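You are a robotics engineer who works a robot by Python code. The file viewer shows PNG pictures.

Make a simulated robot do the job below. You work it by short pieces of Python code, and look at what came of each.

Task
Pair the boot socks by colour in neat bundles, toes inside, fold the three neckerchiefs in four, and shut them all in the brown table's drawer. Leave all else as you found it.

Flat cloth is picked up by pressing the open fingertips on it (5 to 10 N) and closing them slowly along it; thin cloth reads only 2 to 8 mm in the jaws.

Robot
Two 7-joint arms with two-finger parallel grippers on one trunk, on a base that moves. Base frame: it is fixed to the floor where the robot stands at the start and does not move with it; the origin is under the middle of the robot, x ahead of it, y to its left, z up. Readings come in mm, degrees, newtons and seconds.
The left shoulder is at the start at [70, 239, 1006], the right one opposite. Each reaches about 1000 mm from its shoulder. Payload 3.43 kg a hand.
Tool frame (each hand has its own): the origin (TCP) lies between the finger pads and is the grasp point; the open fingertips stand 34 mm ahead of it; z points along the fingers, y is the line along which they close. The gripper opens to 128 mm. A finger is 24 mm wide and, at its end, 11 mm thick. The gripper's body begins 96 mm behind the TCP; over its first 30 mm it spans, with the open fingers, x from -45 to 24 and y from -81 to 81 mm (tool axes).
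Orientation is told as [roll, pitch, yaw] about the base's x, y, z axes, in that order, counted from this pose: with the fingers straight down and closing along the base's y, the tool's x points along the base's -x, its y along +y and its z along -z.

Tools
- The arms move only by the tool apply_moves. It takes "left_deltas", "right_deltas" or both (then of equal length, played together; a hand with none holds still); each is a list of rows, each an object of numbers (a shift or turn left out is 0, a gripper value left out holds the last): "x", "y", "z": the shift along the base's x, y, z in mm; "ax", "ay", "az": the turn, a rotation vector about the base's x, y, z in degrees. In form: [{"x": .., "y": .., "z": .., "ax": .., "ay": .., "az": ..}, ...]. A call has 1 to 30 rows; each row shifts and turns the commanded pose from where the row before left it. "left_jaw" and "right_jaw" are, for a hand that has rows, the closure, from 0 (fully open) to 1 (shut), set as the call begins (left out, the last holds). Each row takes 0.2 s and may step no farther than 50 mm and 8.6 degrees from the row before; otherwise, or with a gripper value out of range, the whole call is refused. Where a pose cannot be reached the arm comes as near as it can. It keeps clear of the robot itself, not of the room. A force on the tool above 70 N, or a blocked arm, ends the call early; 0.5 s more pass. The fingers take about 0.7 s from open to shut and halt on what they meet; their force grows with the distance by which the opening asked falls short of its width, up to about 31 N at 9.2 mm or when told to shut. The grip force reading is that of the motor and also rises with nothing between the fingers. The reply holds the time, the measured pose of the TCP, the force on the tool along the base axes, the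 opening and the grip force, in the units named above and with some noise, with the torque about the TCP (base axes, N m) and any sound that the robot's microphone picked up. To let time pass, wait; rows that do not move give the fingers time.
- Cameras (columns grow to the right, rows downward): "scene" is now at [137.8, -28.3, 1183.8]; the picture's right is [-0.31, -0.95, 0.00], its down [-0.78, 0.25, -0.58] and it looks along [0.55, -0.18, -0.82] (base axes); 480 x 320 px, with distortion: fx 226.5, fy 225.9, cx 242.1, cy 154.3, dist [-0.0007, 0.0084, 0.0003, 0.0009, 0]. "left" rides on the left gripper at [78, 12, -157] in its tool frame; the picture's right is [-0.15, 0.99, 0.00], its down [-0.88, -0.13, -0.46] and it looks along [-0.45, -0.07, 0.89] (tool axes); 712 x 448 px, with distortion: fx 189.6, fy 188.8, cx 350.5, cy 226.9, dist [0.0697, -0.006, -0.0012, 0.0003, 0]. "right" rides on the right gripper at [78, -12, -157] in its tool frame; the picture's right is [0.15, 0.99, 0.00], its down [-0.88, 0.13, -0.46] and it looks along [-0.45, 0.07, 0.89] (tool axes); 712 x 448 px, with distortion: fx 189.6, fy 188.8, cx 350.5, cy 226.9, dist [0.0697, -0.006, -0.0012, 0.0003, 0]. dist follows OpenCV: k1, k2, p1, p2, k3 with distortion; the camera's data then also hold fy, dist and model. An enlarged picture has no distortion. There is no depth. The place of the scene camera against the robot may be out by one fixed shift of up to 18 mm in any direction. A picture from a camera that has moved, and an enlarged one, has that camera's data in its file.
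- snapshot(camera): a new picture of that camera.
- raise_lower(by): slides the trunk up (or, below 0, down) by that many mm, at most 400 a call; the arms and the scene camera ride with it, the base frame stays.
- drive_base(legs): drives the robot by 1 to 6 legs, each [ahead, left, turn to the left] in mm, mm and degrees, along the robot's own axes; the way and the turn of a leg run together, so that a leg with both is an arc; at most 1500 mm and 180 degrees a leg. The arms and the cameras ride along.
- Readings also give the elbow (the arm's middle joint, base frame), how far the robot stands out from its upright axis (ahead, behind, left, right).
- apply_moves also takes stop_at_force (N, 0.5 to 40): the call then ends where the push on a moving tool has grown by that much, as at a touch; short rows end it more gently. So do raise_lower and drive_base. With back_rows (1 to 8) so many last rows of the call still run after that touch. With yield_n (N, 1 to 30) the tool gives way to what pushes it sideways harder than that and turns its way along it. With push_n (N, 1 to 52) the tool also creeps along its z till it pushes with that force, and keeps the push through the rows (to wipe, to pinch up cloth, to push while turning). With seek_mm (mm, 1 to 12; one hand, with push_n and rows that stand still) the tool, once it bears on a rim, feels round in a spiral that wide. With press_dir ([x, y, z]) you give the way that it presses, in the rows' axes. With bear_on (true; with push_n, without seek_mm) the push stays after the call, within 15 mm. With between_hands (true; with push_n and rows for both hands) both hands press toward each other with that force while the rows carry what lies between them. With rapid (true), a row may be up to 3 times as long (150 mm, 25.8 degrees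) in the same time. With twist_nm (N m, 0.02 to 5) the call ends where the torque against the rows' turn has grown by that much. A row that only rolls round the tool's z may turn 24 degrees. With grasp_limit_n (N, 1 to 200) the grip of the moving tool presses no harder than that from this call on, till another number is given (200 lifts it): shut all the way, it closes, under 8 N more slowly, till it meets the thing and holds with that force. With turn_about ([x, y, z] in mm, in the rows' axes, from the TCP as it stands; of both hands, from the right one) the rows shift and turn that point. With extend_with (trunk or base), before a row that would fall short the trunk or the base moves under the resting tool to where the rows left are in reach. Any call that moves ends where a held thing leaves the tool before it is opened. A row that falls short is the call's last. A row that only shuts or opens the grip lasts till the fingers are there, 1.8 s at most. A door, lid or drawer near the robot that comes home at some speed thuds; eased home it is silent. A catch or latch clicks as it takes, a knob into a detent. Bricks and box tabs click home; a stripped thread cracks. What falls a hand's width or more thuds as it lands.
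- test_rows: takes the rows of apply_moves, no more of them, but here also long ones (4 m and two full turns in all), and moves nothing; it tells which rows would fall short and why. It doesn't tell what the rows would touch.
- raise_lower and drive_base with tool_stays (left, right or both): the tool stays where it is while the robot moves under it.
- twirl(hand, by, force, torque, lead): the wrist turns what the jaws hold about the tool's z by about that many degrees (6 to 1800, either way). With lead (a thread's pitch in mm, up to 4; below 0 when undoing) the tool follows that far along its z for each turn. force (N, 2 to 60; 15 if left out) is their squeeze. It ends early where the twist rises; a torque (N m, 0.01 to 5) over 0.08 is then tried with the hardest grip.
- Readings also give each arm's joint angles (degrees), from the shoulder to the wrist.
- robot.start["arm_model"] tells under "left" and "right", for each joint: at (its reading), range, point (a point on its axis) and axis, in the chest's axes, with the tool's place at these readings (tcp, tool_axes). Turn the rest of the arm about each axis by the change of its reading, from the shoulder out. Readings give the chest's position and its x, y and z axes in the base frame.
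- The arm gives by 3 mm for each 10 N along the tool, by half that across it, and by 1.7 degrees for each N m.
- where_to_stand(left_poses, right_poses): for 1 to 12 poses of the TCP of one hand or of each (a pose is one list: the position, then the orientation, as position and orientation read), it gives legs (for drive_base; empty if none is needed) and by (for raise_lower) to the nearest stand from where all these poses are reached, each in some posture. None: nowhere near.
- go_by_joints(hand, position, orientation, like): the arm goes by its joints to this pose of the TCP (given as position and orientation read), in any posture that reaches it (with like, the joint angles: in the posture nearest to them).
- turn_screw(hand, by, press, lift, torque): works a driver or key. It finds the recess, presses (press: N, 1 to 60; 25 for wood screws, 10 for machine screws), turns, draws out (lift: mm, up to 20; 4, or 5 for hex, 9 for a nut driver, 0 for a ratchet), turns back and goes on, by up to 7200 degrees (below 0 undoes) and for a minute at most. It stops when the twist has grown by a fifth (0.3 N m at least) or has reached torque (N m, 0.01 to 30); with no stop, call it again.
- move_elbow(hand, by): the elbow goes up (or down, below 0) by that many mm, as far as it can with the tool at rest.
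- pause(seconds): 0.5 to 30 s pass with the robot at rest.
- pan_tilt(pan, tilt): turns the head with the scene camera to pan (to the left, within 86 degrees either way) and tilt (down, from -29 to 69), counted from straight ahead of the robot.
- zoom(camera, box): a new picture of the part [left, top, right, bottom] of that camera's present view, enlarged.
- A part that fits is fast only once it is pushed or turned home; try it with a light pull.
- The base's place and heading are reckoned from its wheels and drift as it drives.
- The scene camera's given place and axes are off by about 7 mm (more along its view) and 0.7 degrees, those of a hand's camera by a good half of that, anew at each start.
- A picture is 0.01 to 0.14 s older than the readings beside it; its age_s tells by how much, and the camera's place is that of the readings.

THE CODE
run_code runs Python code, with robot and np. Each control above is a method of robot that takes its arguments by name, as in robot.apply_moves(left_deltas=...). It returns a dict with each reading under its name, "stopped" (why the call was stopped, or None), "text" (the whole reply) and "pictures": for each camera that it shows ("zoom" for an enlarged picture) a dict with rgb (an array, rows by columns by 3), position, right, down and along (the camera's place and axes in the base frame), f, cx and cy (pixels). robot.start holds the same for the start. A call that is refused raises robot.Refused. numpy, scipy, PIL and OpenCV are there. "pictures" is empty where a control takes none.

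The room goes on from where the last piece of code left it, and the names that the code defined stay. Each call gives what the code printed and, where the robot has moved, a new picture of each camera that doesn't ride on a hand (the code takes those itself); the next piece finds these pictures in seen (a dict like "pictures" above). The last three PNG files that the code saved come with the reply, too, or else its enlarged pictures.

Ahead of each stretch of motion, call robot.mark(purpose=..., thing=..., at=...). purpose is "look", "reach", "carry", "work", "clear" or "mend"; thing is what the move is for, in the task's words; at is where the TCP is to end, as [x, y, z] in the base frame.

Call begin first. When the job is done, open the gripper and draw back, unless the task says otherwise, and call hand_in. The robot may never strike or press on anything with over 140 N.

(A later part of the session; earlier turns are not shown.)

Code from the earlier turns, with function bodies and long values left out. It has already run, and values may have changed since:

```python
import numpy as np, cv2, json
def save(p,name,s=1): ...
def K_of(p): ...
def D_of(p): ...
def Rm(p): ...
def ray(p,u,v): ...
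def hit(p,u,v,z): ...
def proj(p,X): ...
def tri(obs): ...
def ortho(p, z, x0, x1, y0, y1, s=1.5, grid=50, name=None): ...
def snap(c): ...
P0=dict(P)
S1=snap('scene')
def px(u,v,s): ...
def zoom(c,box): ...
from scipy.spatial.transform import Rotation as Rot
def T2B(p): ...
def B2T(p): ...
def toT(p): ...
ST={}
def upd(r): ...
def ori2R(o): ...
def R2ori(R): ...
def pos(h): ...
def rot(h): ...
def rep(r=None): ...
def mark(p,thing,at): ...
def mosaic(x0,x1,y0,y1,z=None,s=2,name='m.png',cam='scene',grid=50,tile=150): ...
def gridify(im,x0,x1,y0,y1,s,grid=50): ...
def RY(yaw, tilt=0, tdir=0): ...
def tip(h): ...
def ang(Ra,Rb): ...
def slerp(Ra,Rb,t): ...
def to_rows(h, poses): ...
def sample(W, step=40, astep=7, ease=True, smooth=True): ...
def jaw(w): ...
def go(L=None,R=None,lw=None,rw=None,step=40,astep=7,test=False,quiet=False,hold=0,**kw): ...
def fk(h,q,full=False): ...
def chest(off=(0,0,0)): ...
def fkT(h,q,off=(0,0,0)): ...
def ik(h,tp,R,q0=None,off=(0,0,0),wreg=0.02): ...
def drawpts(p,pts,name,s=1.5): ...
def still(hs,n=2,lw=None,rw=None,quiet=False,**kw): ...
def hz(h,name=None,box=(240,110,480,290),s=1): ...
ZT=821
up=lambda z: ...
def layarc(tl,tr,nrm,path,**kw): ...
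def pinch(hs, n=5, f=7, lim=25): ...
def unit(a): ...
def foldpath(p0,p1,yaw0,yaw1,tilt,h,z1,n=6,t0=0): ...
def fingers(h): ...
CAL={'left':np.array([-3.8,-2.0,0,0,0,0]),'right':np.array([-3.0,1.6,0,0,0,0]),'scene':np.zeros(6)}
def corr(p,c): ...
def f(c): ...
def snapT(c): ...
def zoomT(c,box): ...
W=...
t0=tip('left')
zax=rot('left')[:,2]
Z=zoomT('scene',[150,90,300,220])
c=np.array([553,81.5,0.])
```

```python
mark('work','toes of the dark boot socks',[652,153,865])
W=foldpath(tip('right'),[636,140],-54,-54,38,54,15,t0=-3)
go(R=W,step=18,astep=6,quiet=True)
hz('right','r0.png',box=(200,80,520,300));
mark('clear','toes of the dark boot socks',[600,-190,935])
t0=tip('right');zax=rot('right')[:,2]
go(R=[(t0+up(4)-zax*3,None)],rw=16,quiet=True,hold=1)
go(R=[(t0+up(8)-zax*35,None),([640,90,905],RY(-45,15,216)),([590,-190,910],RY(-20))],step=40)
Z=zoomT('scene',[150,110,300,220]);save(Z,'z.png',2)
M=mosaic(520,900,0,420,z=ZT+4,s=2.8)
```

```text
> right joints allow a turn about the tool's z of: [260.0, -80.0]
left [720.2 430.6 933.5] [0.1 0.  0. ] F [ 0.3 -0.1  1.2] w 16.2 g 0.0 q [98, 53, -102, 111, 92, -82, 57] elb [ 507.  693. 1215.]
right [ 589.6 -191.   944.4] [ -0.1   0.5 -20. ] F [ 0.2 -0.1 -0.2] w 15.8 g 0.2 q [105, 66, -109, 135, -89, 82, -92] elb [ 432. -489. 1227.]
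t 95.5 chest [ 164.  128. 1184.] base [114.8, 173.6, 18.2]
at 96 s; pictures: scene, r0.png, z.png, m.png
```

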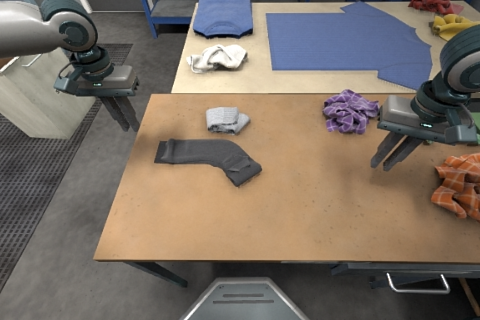

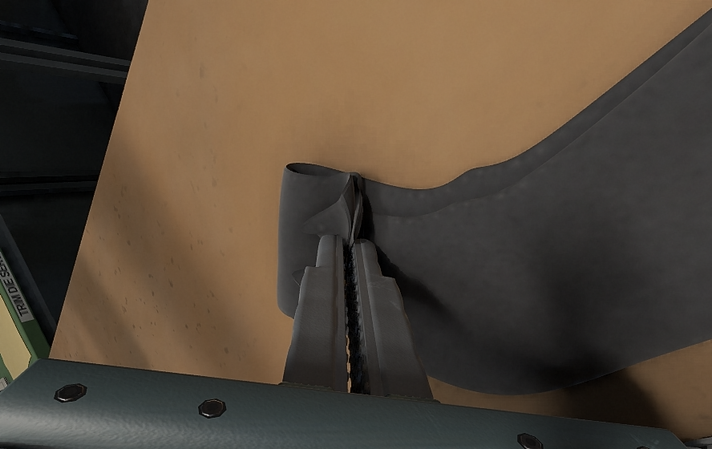

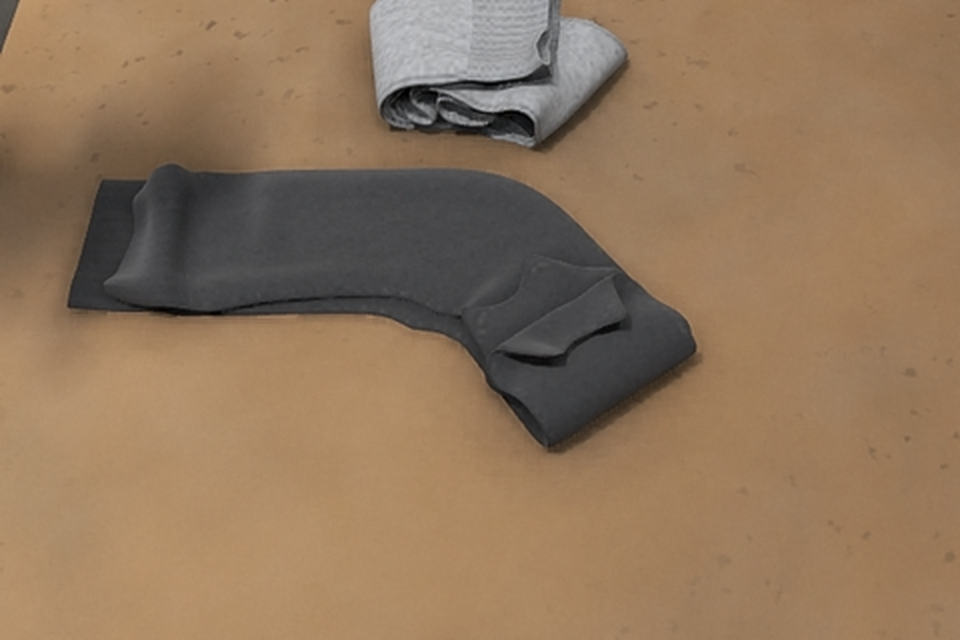

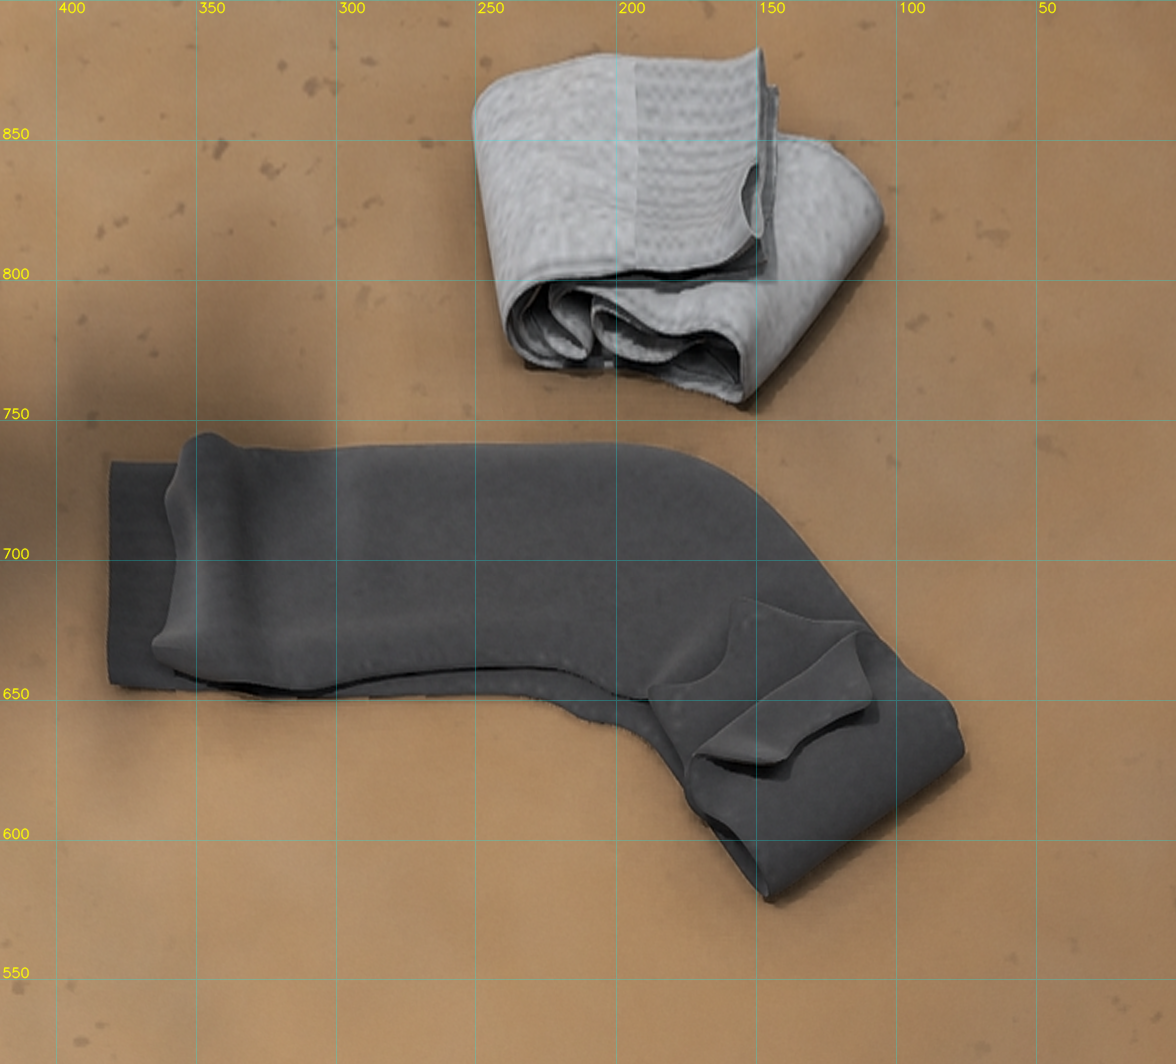

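```python
d=unit(36); c=np.array([604.5,111,0.])+d*11
mark('reach','folded toe end of the dark boot socks',c+up(860))
Wl=[([660,250,895],RY(-25,3,36)),(c+up(872),RY(-54,9,36)),(c+up(842),RY(-54,9,36))]
go(L=Wl,test=True)
go(L=Wl,lw=33,quiet=True)
go(L=[(c+up(830),None)],push_n=6,hold=4,quiet=True); print(tip('left'),ST['left_force'])
hz('left','l0.png')
still(['left'],5,lw=0,push_n=6,grasp_limit_n=25)
hz('left','l1.png')
M=mosaic(520,900,0,420,z=ZT+4,s=2.4)
```

```text
11 rows: every row is in reach
[613.90135625 117.4037797  827.13757146] [-1.2, -0.9, 4.8]
  > left joints allow a turn about the tool's z of: [230.0, -120.0]
left [610.3 114.7 861.5] [  9.3   0.1 -54.2] F [-0.1  0.3  6.1] w 6.1 g 29.7 q [92, 9, -107, 119, 78, -83, 57] elb [ 655.  409. 1188.]
right [ 589.4 -191.1  944.4] [ -0.1   0.5 -20. ] F [-0.2  0.1 -0.1] w 15.8 g 0.0 q [105, 66, -109, 135, -89, 82, -92] elb [ 434. -488. 1228.]
t 101.8 chest [ 164.  126. 1186.] base [114.8, 173.6, 18.2]
at 102 s; pictures: scene, l0.png, l1.png, m.png
```

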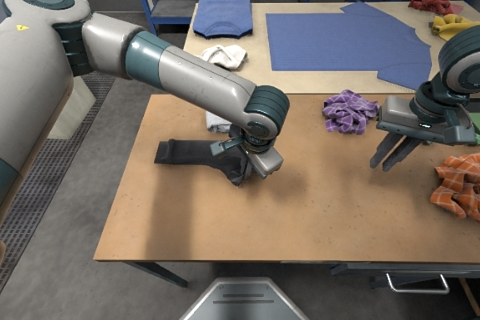

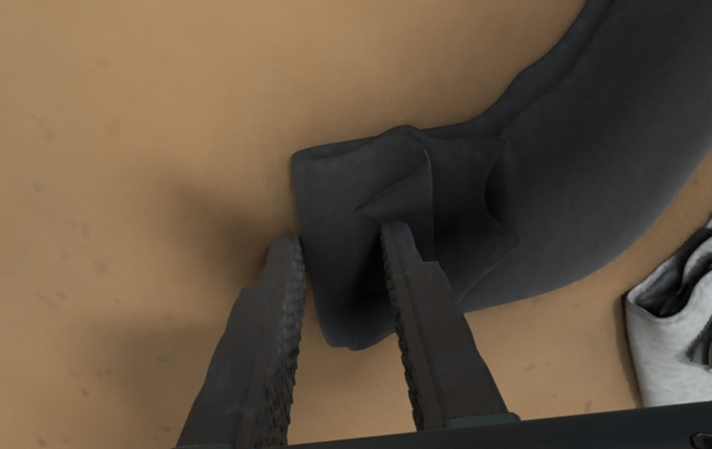

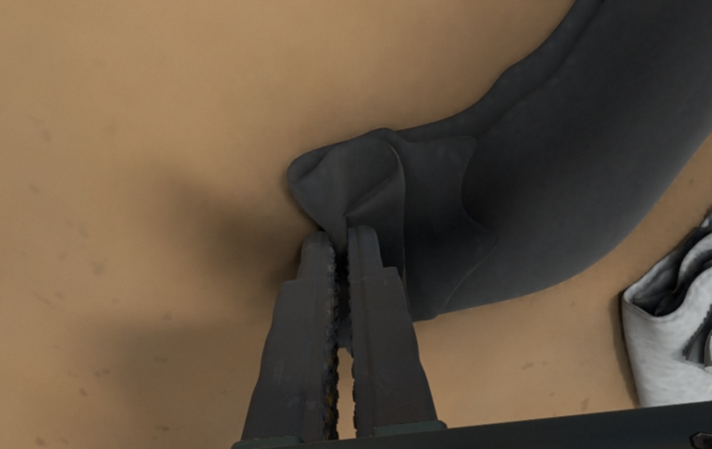

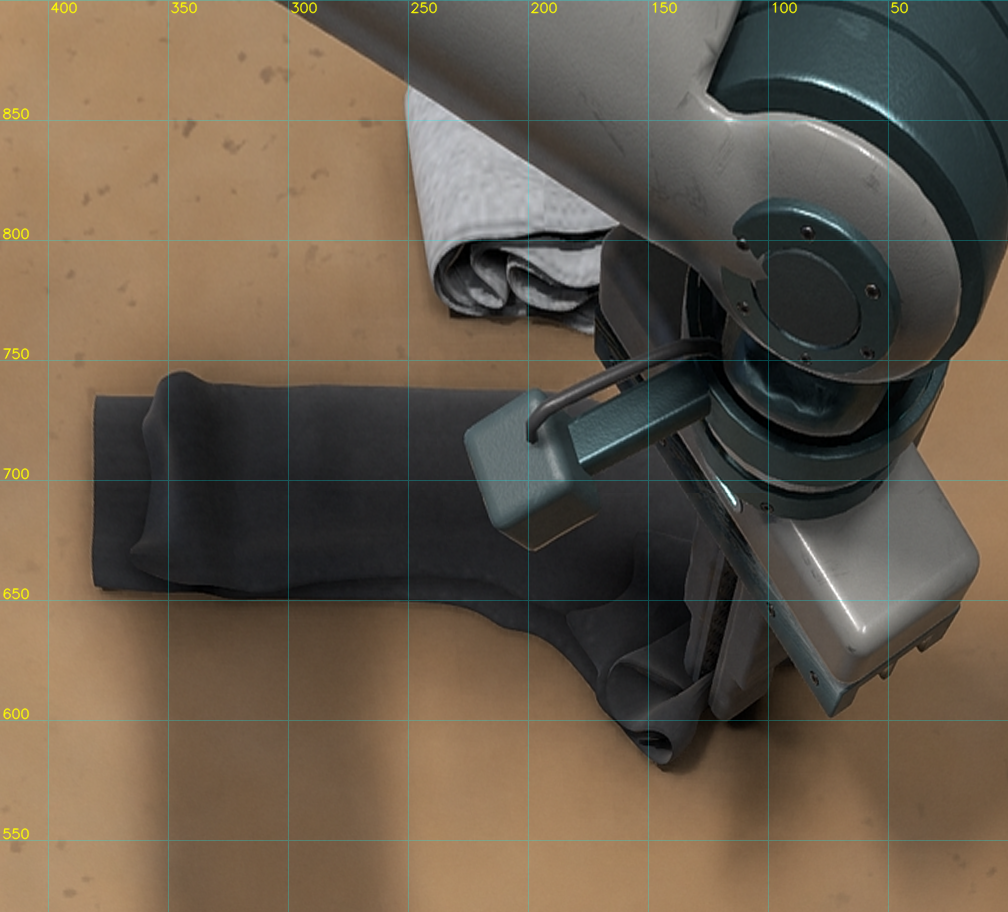

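```python
mark('work','dark boot socks',[695,262,866])
W=[([624,125,862],RY(-52,2,36)),([656,152,898],RY(-36,10,234)),([682,190,900],RY(-18,24,252)),([693,224,872],RY(-6,35,264)),([695,240,840],RY(0,40,270))]
go(L=W,test=True)
go(L=W,step=20,astep=7,quiet=True)
hz('left','l0.png',box=(200,80,520,300))
t0=tip('left');zax=rot('left')[:,2]
mark('reach','cuffs of the dark boot socks',[696,362,860])
go(L=[(t0+up(4)-zax*3,None)],lw=16,quiet=True,hold=1)
go(L=[(t0+up(10)-zax*40,None),([696,362,875],RY(0,10,-90)),([696,362,845],RY(0,4,-90))],lw=44,step=30)
hz('left','l.png',box=(200,80,520,300))
M=mosaic(560,900,60,420,z=ZT+4,s=2.8)
```

```text
12 rows: every row is in reach
  > left joints allow a turn about the tool's z of: [230.0, -100.0]
left [696.3 365.1 880.2] [-4.1  0.   0.2] F [0.7 0.5 0.6] w 44.3 g 0.0 q [88, 49, -99, 116, 86, -78, 66] elb [ 530.  674. 1171.]
right [ 589.4 -190.4  944.8] [ -0.1   0.4 -19.9] F [-0.3 -0.5 -0.2] w 15.8 g 0.1 q [105, 66, -109, 135, -89, 82, -92] elb [ 434. -488. 1228.]
t 108.6 chest [ 164.  128. 1185.] base [114.8, 173.6, 18.2]
at 109 s; pictures: scene, l0.png, l.png, m.png
```

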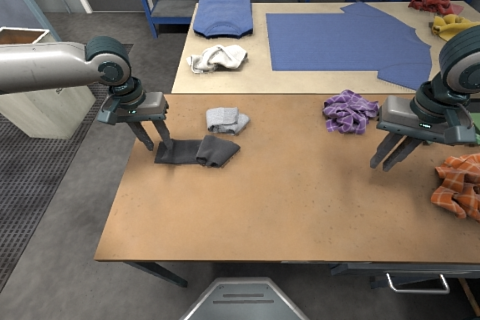

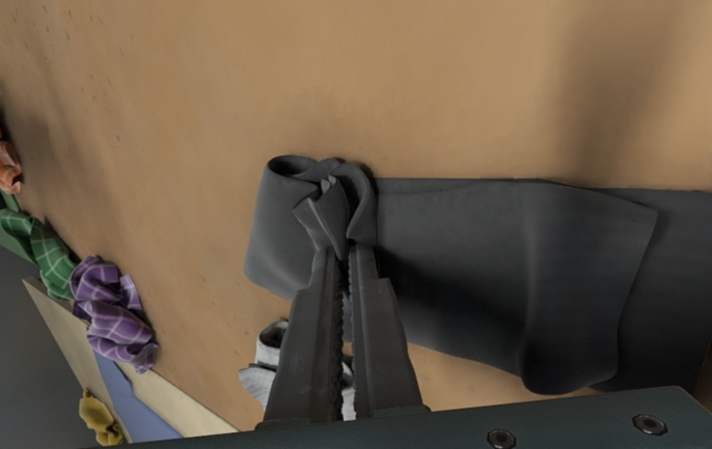

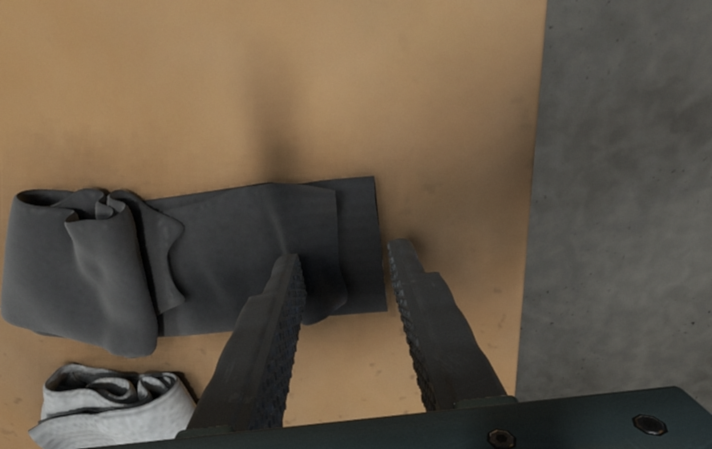

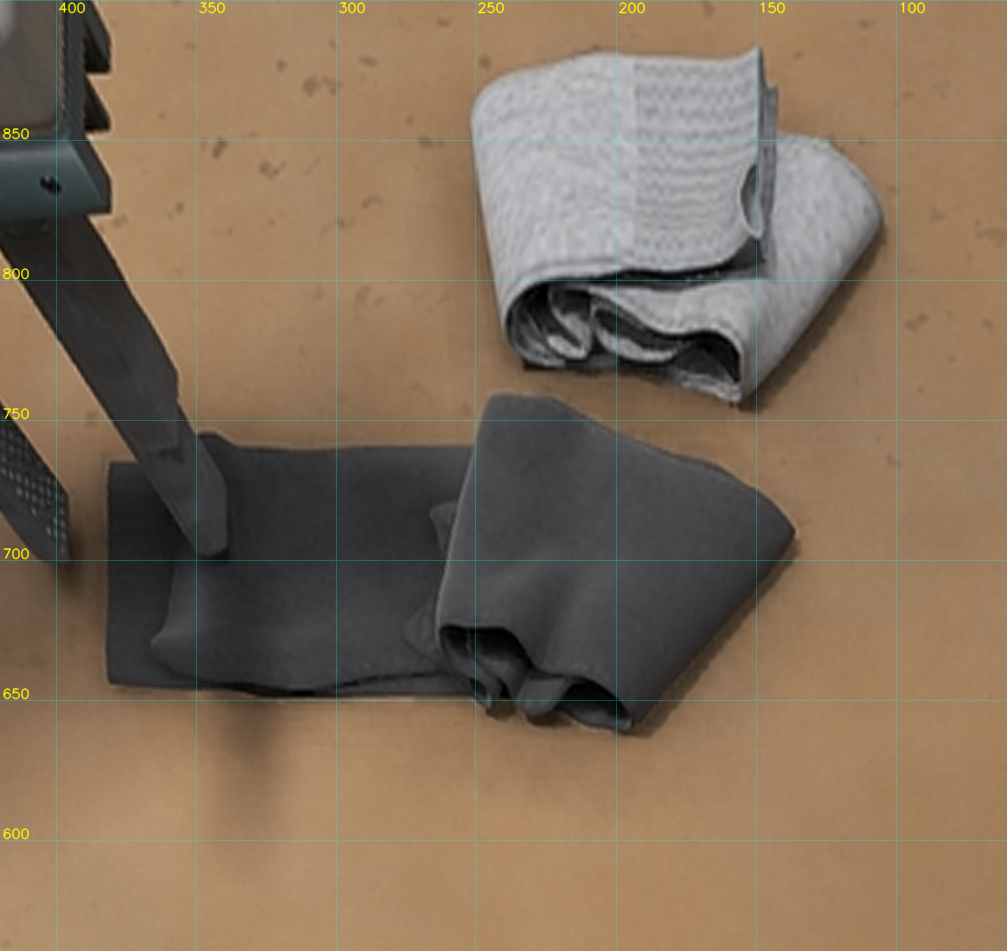

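```python
go(L=[([696,363,828],None)],push_n=6,hold=4,quiet=True); print(tip('left'),ST['left_force'])
still(['left'],5,lw=0,push_n=6,grasp_limit_n=25)
hz('left','l0.png')
assert ST['left_width']>2.5
mark('work','cuffs of the dark boot socks',[695,180,875])
W=[([696,340,858],RY(0,-2,-90)),([695,302,892],RY(0,14,90)),([694,260,898],RY(-2,28,88)),([693,224,880],RY(-4,38,86)),([692,200,852],RY(-5,42,85))]
go(L=W,test=True)
go(L=W,step=20,astep=7)
hz('left','l.png',box=(200,80,520,300));Z=zoomT('scene',[150,100,300,200]);save(Z,'z.png',2)
```

```text
[696.03884931 362.6145456  828.69130777] [0.6, -0.3, 1.2]
  > left joints allow a turn about the tool's z of: [230.0, -100.0]
left [696.4 364.7 859.7] [-4.1  0.2  0.2] F [0.1 0.3 6.5] w 2.2 g 25.0 q [86, 49, -99, 115, 84, -76, 66] elb [ 531.  672. 1159.]
right [ 589.3 -190.5  944.6] [ -0.1   0.5 -20. ] F [-0.3 -0.  -0.3] w 15.8 g 0.0 q [105, 66, -109, 135, -89, 82, -92] elb [ 434. -488. 1228.]
t 112.8 chest [ 164.  128. 1185.] base [114.8, 173.6, 18.2]
Traceback (most recent call last):
  File "code33", line 4, in <module>
    assert ST['left_width']>2.5
           ^^^^^^^^^^^^^^^^^^^^
AssertionError
at 113 s; pictures: scene, l0.png
```

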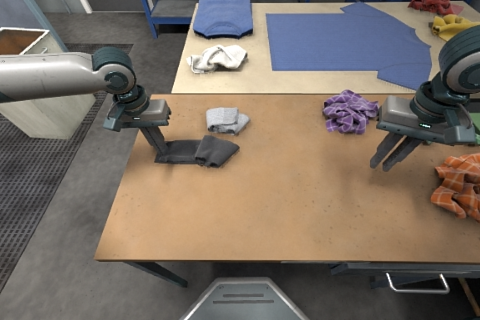

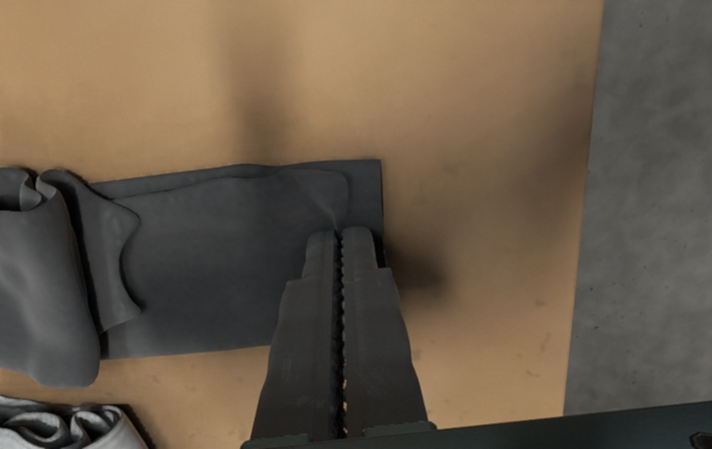

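```python
def press(hs,f=6,maxn=5):
    for i in range(maxn):
        F=[float(-(B2T(ST[h+'_force'])@rot(h)[:,2])) for h in hs]
        if min(F)>f-1.8: break
        still(hs,2,push_n=f,quiet=True)
    print('touch',[(tip(h).round(1).tolist(),round(float(-(B2T(ST[h+'_force'])@rot(h)[:,2])),1)) for h in hs])
mark('mend','cuffs of the dark boot socks',[696,369,858])
go(L=[([696,365,833],None)],quiet=True)
go(L=[([696,371,833],RY(0,5.5,-90))],lw=32,quiet=True,hold=1)
ortho(zoomT('left',[240,110,480,290]),ZT+2,630,770,250,420,s=5,grid=10,name='o.png');print(tip('left'))
```

```text
[696.05552271 370.93626771 833.2348101 ]
at 114 s; pictures: scene, o.png
```

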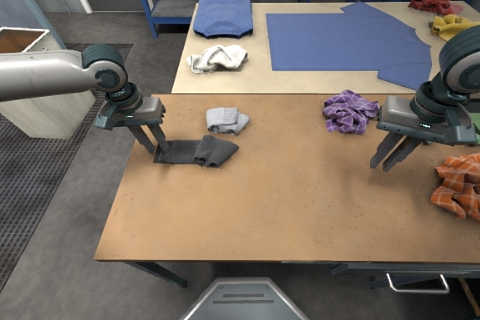

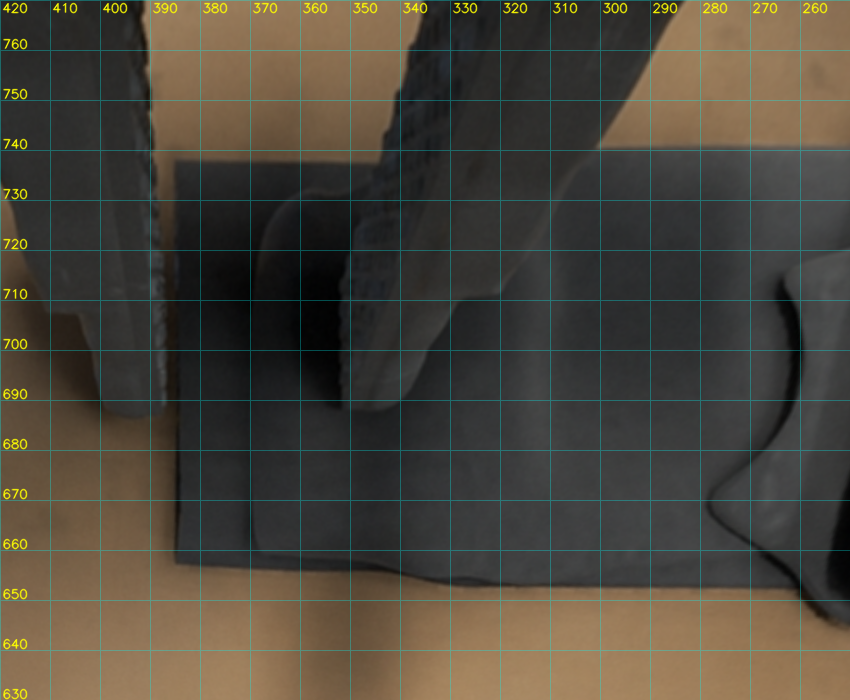

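```python
go(L=[([696,371,825],None)],push_n=6,hold=2,quiet=True); press(['left'])
still(['left'],5,lw=0,push_n=6,grasp_limit_n=25)
hz('left','l0.png')
assert ST['left_width']>3
mark('work','cuffs of the dark boot socks',[695,180,875])
W=[([696,350,862],RY(0,-2,-90)),([695,308,900],RY(0,14,90)),([694,262,906],RY(-2,28,88)),([693,222,884],RY(-4,38,86)),([692,192,850],RY(-5,42,85))]
go(L=W,step=20,astep=7)
hz('left','l.png',box=(200,80,520,300));Z=zoomT('scene',[150,100,300,200]);save(Z,'z.png',2)
```

```text
touch [([695.7, 370.4, 823.1], 5.0)]
  > left joints allow a turn about the tool's z of: [230.0, -110.0]
left [695.9 373.3 857.9] [-5.4 -0.6  0. ] F [ 0.1 -0.4  5.4] w 3.2 g 30.7 q [85, 51, -99, 115, 84, -75, 65] elb [ 520.  682. 1156.]
right [ 589.6 -190.6  944.5] [ -0.1   0.5 -20. ] F [ 0.1 -0.3 -0.3] w 15.8 g 0.0 q [105, 66, -109, 135, -89, 82, -92] elb [ 434. -488. 1228.]
t 117.3 chest [ 164.  128. 1185.] base [114.8, 173.6, 18.2]
  > left joints allow a turn about the tool's z of: [260.0, -80.0]
left [689.8 169.3 873. ] [41.9  0.1 -4.8] F [-1.5  2.9 -0.9] w 2.9 g 30.8 q [97, -5, -120, 92, 96, -101, 88] elb [ 652.  306. 1221.]
right [ 589.6 -191.1  944.3] [ -0.1   0.5 -20. ] F [-0.2 -0.3 -0.4] w 15.8 g 0.1 q [105, 66, -109, 135, -89, 82, -92] elb [ 434. -487. 1227.]
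t 120.8 chest [ 164.  126. 1184.] base [114.8, 173.6, 18.2]
at 121 s; pictures: scene, l0.png, l.png, z.png
```

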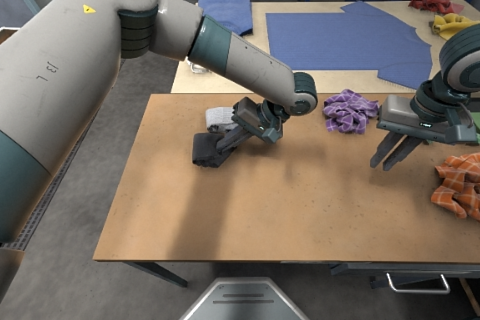

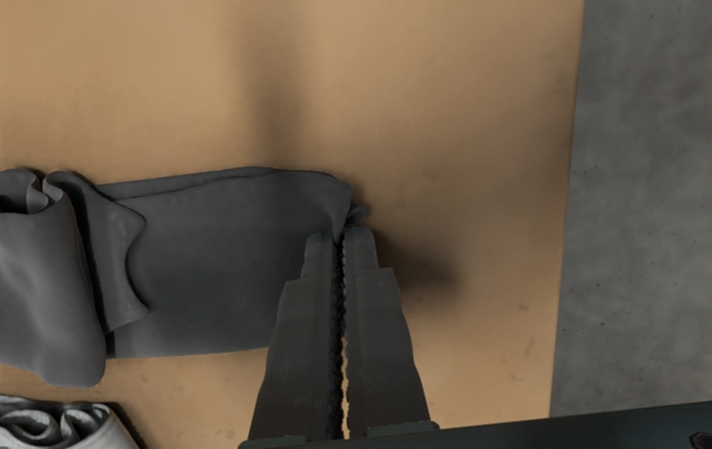

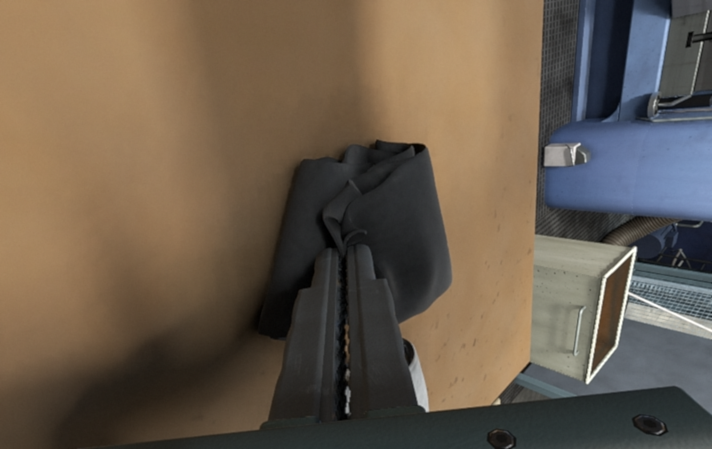

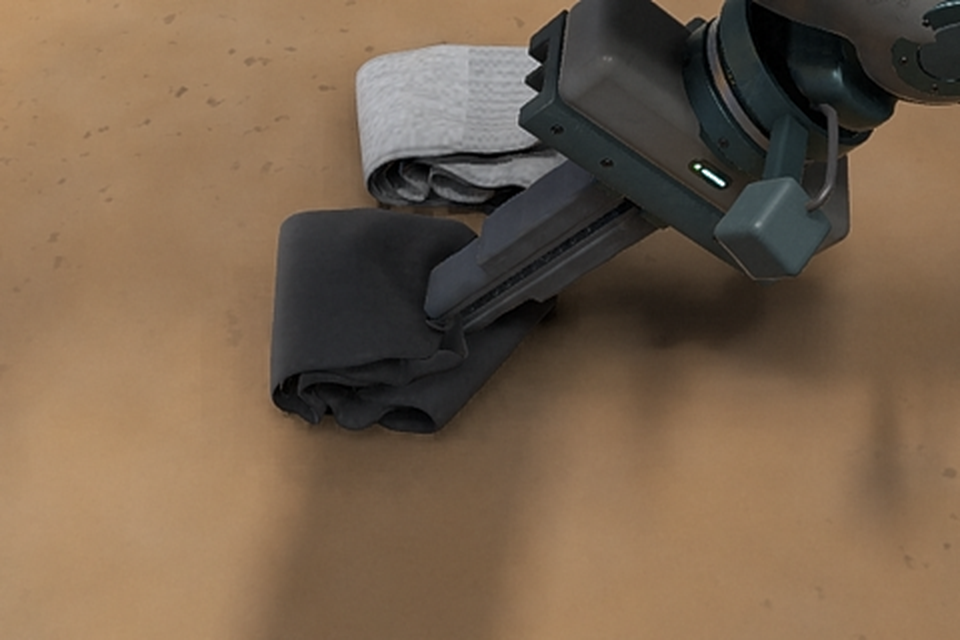

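```python
go(L=[([692,187,844],None)],step=10,quiet=True)
mark('clear','dark sock bundle',[680,380,980])
t0=tip('left');zax=rot('left')[:,2]
go(L=[(t0+up(3)-zax*3,None)],lw=16,quiet=True,hold=1)
go(L=[(t0+up(6)-zax*35,None),([685,220,920],RY(-3,20,85)),([680,390,945],RY(0))],step=40)
Z=zoomT('scene',[170,95,290,180]);save(Z,'z.png',2)
ZS=zoomT('scene',[340,230,480,320]);save(ZS,'zs.png',2)
HR=snapT('right');save(HR,'r.png',2)
```

```text
> left joints allow a turn about the tool's z of: [230.0, -110.0]
left [680.4 390.7 979. ] [0.  0.1 0.2] F [ 0.3 -0.2  0.2] w 15.8 g 0.0 q [106, 51, -106, 119, 97, -82, 66] elb [ 511.  683. 1258.]
right [ 589.8 -190.6  944.4] [ -0.1   0.5 -20. ] F [-0.3 -0.1  0.4] w 15.8 g 0.2 q [105, 66, -109, 135, -89, 82, -92] elb [ 434. -488. 1228.]
t 124.7 chest [ 164.  128. 1185.] base [114.8, 173.5, 18.2]
at 125 s; pictures: scene, z.png, zs.png, r.png
```

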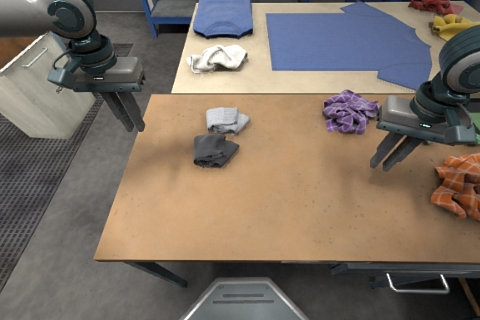

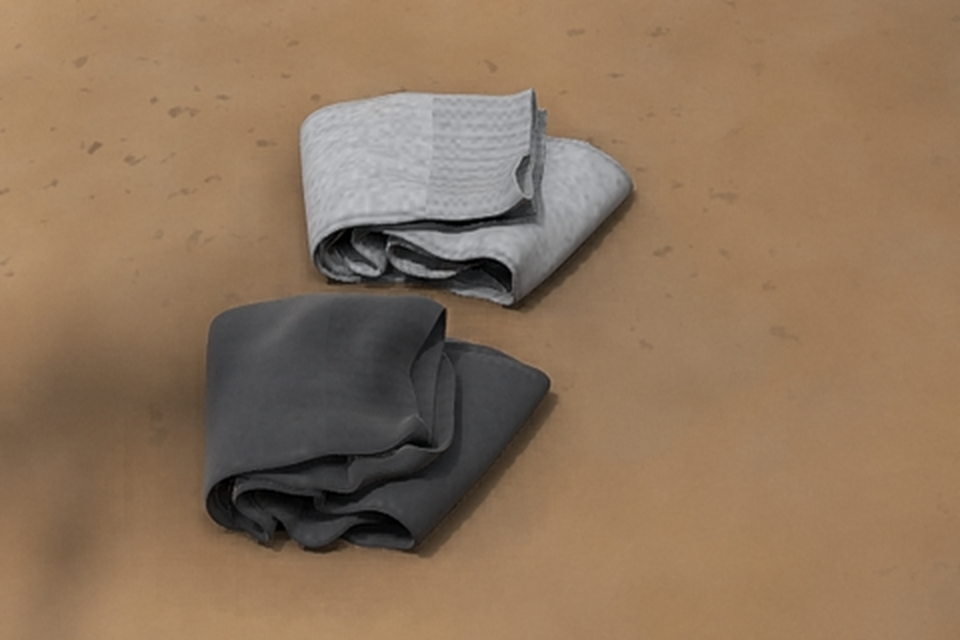

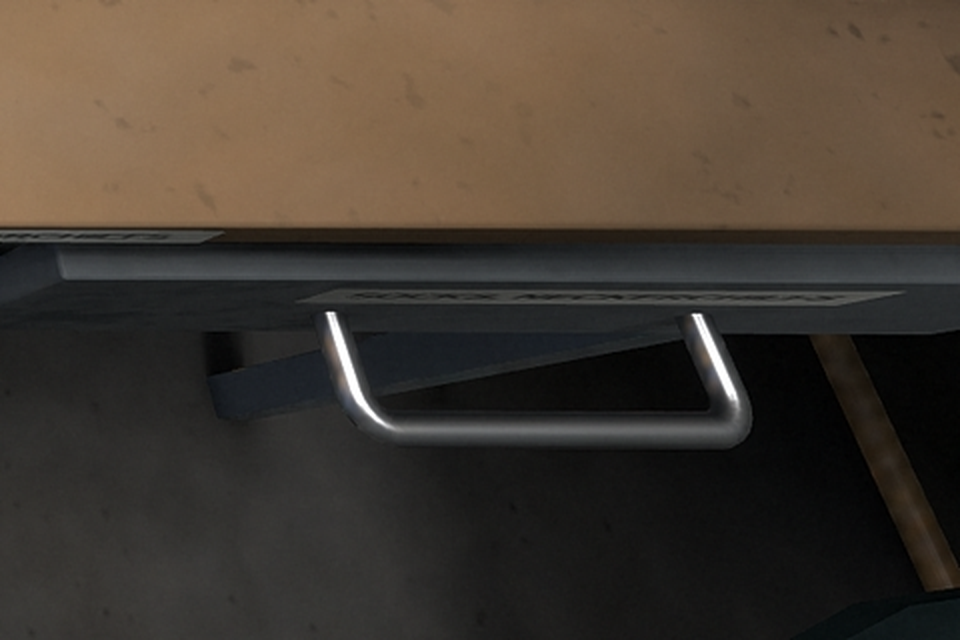

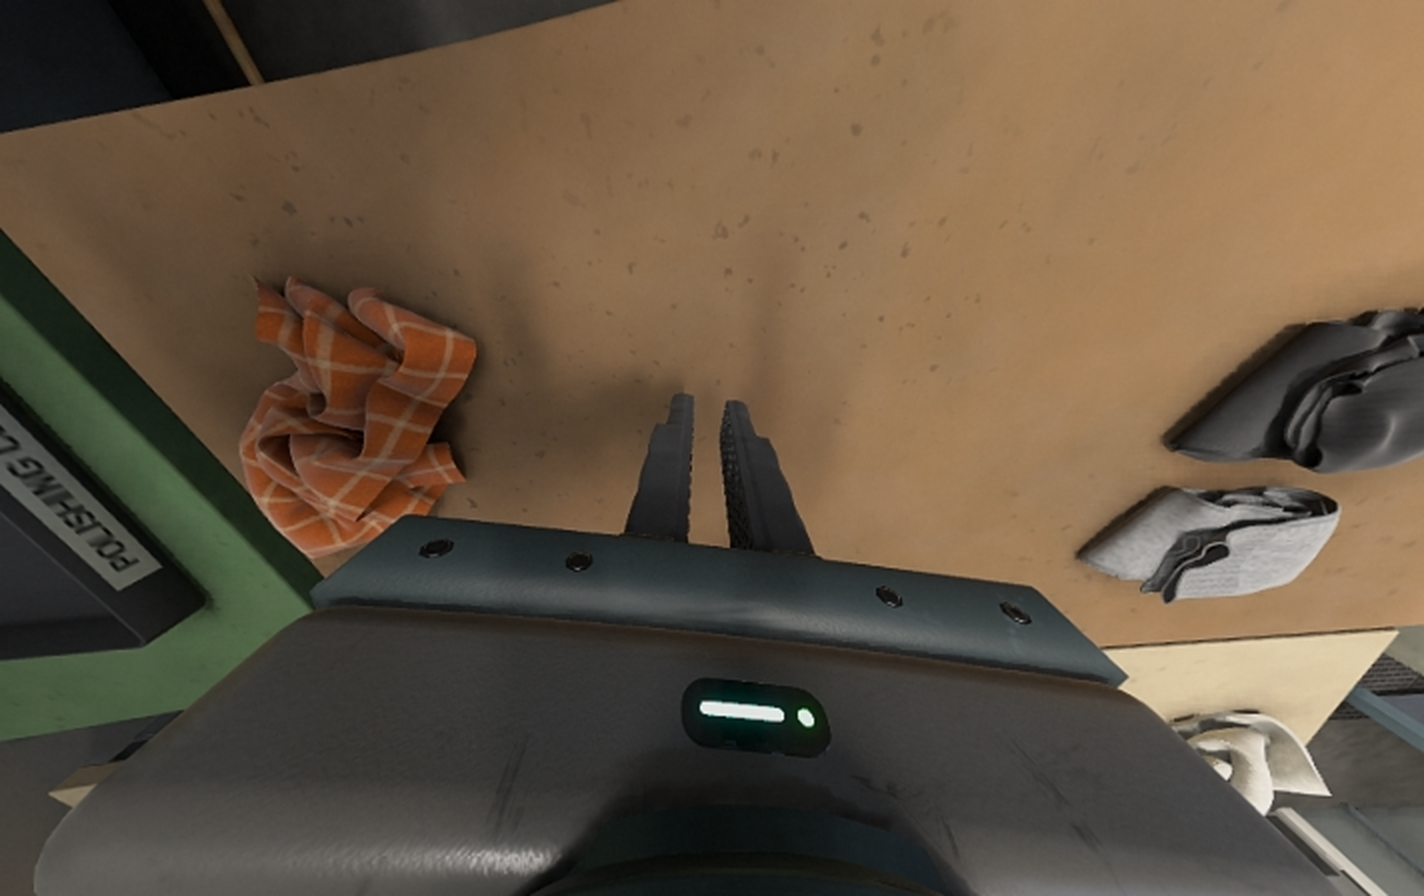

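```python
R0=corr(toT(P0['right']),CAL['right']); S0=corr(toT(P0['scene']),CAL['scene']); S1c=corr(toT(S1),CAL['scene'])
for zs,rr,s0,s1 in [((328,313),(900,428),(722,488),(1112,808)),((694,315),(767,445),(843,419),(1322,838)),((62,279),(1107,440),(567,503),(948,722))]:
    X,e=tri([(ZS,*px(*zs,2)),(R0,*px(*rr,2)),(S0,*px(*s0,3)),(S1c,*px(*s1,3))]); print(X.round(1),np.round(e,1))
for z in (690,694,698): print(hit(ZS,*px(400,429,2),z).round(1),hit(ZS,*px(720,429,2),z).round(1),hit(ZS,*px(560,411,2),z).round(1),hit(ZS,*px(560,447,2),z).round(1),hit(ZS,*px(328,313,2),z).round(1))
print(hit(ZS,*px(500,230,2),ZT),hit(ZS,*px(500,281,2),768))
# candidate orientations
for name,R in [('yaw90 tilt25',RY(90,25,0)),('yaw-90 tilt25',RY(-90,25,0)),('yaw-90 tilt15',RY(-90,15,0)),('yaw90 tilt15',RY(90,15,0))]:
    q=None;print(name)
    for t in [[450,-320,900],[345,-323,800],[355,-323,680],[250,-323,680],[150,-323,680],[50,-323,680]]:
        q,e,el=ik('right',t,R,q);print('  ',t,q,e,el)
```

```text
[ 392.8 -256.6  682.9] [2.9 2.6 5.3 1.3]
[ 391.2 -397.2  679.5] [3.  2.8 4.1 0.7]
[ 399.  -126.8  761.6] [ 5.5  8.4 11.2  4.8]
[ 355.5 -262.2  690. ] [ 355.3 -378.4  690. ] [ 361.1 -322.8  690. ] [ 349.8 -317.8  690. ] [ 393.2 -249.7  690. ]
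[ 355.2 -259.9  694. ] [ 355.1 -375.4  694. ] [ 360.8 -320.2  694. ] [ 349.6 -315.2  694. ] [ 392.7 -247.5  694. ]
[ 354.9 -257.6  698. ] [ 354.8 -372.4  698. ] [ 360.5 -317.5  698. ] [ 349.3 -312.5  698. ] [ 392.2 -245.2  698. ]
[ 400.01868727 -238.42121039  821.        ] [ 393.08131139 -267.4560731   768.        ]
yaw90 tilt25
   [450, -320, 900] [ 109.   70. -145.  142. -135.   73. -170.] 198.5 [ 401. -504. 1216.]
   [345, -323, 800] [  81.   84. -145.  142. -162.   63. -170.] 178.1 [ 292. -534. 1150.]
   [355, -323, 680] [  77.   79. -145.  142. -162.   64. -170.] 123.3 [ 324. -527. 1138.]
   [250, -323, 680] [  69.   82. -145.  142. -162.   63. -170.] 170.1 [ 296. -532. 1133.]
   [150, -323, 680] [  60.   85. -145.  142. -162.   62. -170.] 215.0 [ 273. -535. 1134.]
   [50, -323, 680] [  52.   86. -145.  142. -162.   60. -170.] 259.9 [ 255. -537. 1136.]
yaw-90 tilt25
   [450, -320, 900] [ 87. 120. -98. 142. -99.  59. -68.] 66.7 [  51. -500. 1191.]
   [345, -323, 800] [  97.  145. -128.  142. -115.   48.  -91.] 54.3 [ -97. -380. 1124.]
   [355, -323, 680] [ 110.  145. -145.  139. -135.   53.  -83.] 32.3 [ -78. -374. 1047.]
   [250, -323, 680] [  89.  145. -145.  137. -135.   33.  -84.] 42.3 [-107. -374. 1167.]
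   [150, -323, 680] [  74.  145. -145.  132. -121.   18.  -99.] 71.3 [-101. -374. 1252.]
   [50, -323, 680] [  66.  145. -145.  126.  -81.   14. -141.] 112.7 [ -87. -374. 1302.]
yaw-90 tilt15
   [450, -320, 900] [ 84. 111. -91. 142. -96.  71. -58.] 50.4 [ 116. -524. 1199.]
   [345, -323, 800] [ 101.  135. -126.  142. -113.   64.  -80.] 58.4 [ -43. -432. 1112.]
   [355, -323, 680] [  80.  105. -145.  141. -162.   45.  -25.] 13.6 [ 136. -529. 1176.]
   [250, -323, 680] [  72.  122. -145.  141. -162.   34.  -40.] 34.7 [  26. -486. 1224.]
   [150, -323, 680] [  78.  145. -145.  136. -133.   31.  -86.] 48.9 [-104. -374. 1232.]
   [50, -323, 680] [  67.  145. -145.  130. -113.   21. -107.] 87.6 [ -90. -374. 1294.]
yaw90 tilt15
   [450, -320, 900] [ 116.   62. -145.  142. -117.   76. -170.] 185.1 [ 442. -479. 1256.]
   [345, -323, 800] [  79.   82. -145.  142. -162.   63. -170.] 163.6 [ 304. -532. 1145.]
   [355, -323, 680] [  75.   78. -145.  142. -162.   65. -170.] 90.8 [ 333. -524. 1131.]
   [250, -323, 680] [  66.   80. -145.  142. -162.   64. -170.] 132.3 [ 307. -529. 1125.]
   [150, -323, 680] [  58.   82. -145.  142. -162.   63. -170.] 174.1 [ 286. -532. 1122.]
   [50, -323, 680] [  49.   83. -145.  142. -162.   62. -170.] 217.2 [ 269. -534. 1121.]
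at 125 s; pictures: none, as the robot has not moved
```

```python
for dz in (120,200,260):
  for name,R in [('yaw-90 t25',RY(-90,25,0)),('yaw-90 t25 side',Rot.from_euler('x',20,degrees=True).as_matrix()@RY(-90,25,0))]:
    q=ST['right_joint angles'];print(dz,name)
    for t,Rr in [([520,-250,960],RY(-50,5,0)),([400,-320,900],slerp(RY(-50),R,.8)),([330,-323,780],R),([362,-323,670],R),([250,-323,670],R),([150,-323,670],R),([60,-323,670],R)]:
        q,e,el=ik('right',t,Rr,q,off=(0,0,dz));print('  ',t,q,e,el)
```

```text
120 yaw-90 t25
   [520, -250, 960] [  88.   82. -105.  142. -107.   78.  -68.] 11.0 [ 322. -530. 1294.]
   [400, -320, 900] [ 108.  130. -135.  142. -122.   61.  -79.] 39.4 [  -3. -455. 1202.]
   [330, -323, 780] [ 106.  145. -145.  136. -132.   48.  -86.] 45.5 [ -87. -374. 1188.]
   [362, -323, 670] [ 118.  145. -145.  122. -117.   54. -104.] 122.4 [ -54. -374. 1123.]
   [250, -323, 670] [ 103.  145. -145.  121. -112.   43. -109.] 126.9 [ -92. -374. 1203.]
   [150, -323, 670] [  92.  145. -145.  118. -102.   36. -121.] 147.0 [-105. -374. 1266.]
   [60, -323, 670] [  85.  145. -145.  114.  -89.   33. -135.] 175.5 [-107. -374. 1306.]
120 yaw-90 t25 side
   [520, -250, 960] [  88.   82. -105.  142. -107.   78.  -68.] 11.0 [ 322. -530. 1294.]
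   [400, -320, 900] [  88.  123. -125.  139. -107.   43.  -79.] 0.0 [  22. -485. 1293.]
   [330, -323, 780] [  72.  111. -145.  126. -162.    4.  -27.] 21.8 [  96. -518. 1322.]
   [362, -323, 670] [  49.   78. -145.  109.  -73.  -35. -101.] 0.0 [ 301. -524. 1213.]
   [250, -323, 670] [  32.   75. -145.  107.  -80.  -51.  -99.] 0.0 [ 279. -520. 1185.]
   [150, -323, 670] [  16.   70. -145.  102.  -82.  -66.  -98.] 0.0 [ 255. -505. 1138.]
   [60, -323, 670] [   2.   63. -144.   93.  -82.  -78.  -97.] 0.0 [ 214. -482. 1091.]
200 yaw-90 t25
   [520, -250, 960] [  85.   78. -119.  139. -122.   68.  -61.] 0.0 [ 347. -524. 1360.]
   [400, -320, 900] [  85.  106. -145.  141. -162.   44.  -34.] 7.3 [ 130. -528. 1367.]
   [330, -323, 780] [  73.  101. -145.  127. -162.   25.  -25.] 102.4 [ 169. -535. 1377.]
   [362, -323, 670] [ -49.   36.   -0.  106. -162.   31.  -71.] 0.0 [  -8. -361. 1132.]
   [250, -323, 670] [ -61.   30.    4.  104. -162.   19.  -77.] 0.0 [ -74. -331. 1180.]
   [150, -323, 670] [ -64.    8.   25.   99. -110.   26. -150.] 0.0 [-134. -187. 1174.]
   [60, -323, 670] [ -64.   -1.   36.   93. -100.   36. -170.] 15.1 [-142. -123. 1174.]
200 yaw-90 t25 side
   [520, -250, 960] [  85.   78. -119.  139. -122.   68.  -61.] 0.0 [ 347. -524. 1360.]
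   [400, -320, 900] [  84.  111. -139.  132. -126.   25.  -64.] 0.0 [  98. -518. 1375.]
   [330, -323, 780] [  48.   83. -145.  114.  -76.  -35. -104.] 0.0 [ 268. -533. 1319.]
   [362, -323, 670] [  38.   66. -140.   95.  -75.  -41.  -91.] 0.0 [ 334. -492. 1216.]
   [250, -323, 670] [  24.   64. -141.   93.  -78.  -55.  -92.] 0.0 [ 297. -486. 1187.]
   [150, -323, 670] [  11.   60. -141.   87.  -79.  -66.  -91.] 0.0 [ 253. -470. 1151.]
   [60, -323, 670] [  -2.   54. -140.   78.  -78.  -75.  -89.] 0.0 [ 201. -446. 1119.]
260 yaw-90 t25
   [520, -250, 960] [  76.   75. -119.  134. -131.   62.  -58.] 0.0 [ 368. -515. 1396.]
   [400, -320, 900] [  80.   97. -145.  133. -162.   37.  -27.] 37.9 [ 197. -538. 1425.]
   [330, -323, 780] [ -58.   36.    6.  115. -162.   32.  -70.] 0.0 [ -44. -365. 1237.]
   [362, -323, 670] [ -43.   33.   -4.   94. -161.   24.  -74.] 0.0 [  13. -343. 1158.]
   [250, -323, 670] [ -54.   29.   -1.   93. -162.   13.  -78.] 0.0 [ -48. -323. 1199.]
   [150, -323, 670] [ -61.   27.   -2.   87. -162.    1.  -80.] 0.0 [ -83. -308. 1231.]
   [60, -323, 670] [ -64.   28.   -8.   78. -146.  -14.  -94.] 0.1 [ -93. -313. 1251.]
260 yaw-90 t25 side
   [520, -250, 960] [  76.   75. -119.  134. -131.   62.  -58.] 0.0 [ 368. -515. 1396.]
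   [400, -320, 900] [  76.   98. -145.  124. -162.   14.  -25.] 6.4 [ 189. -538. 1429.]
   [330, -323, 780] [  39.   73. -142.  104.  -76.  -42.  -97.] 0.0 [ 306. -514. 1318.]
   [362, -323, 670] [  31.   57. -138.   83.  -77.  -43.  -83.] 0.0 [ 342. -459. 1220.]
   [250, -323, 670] [  19.   56. -138.   81.  -77.  -55.  -85.] 0.0 [ 294. -454. 1195.]
   [150, -323, 670] [   6.   53. -138.   74.  -78.  -65.  -84.] 0.0 [ 242. -437. 1167.]
   [60, -323, 670] [  -5.   47. -137.   64.  -77.  -72.  -81.] 0.0 [ 181. -411. 1143.]
at 125 s; pictures: none, as the robot has not moved
```

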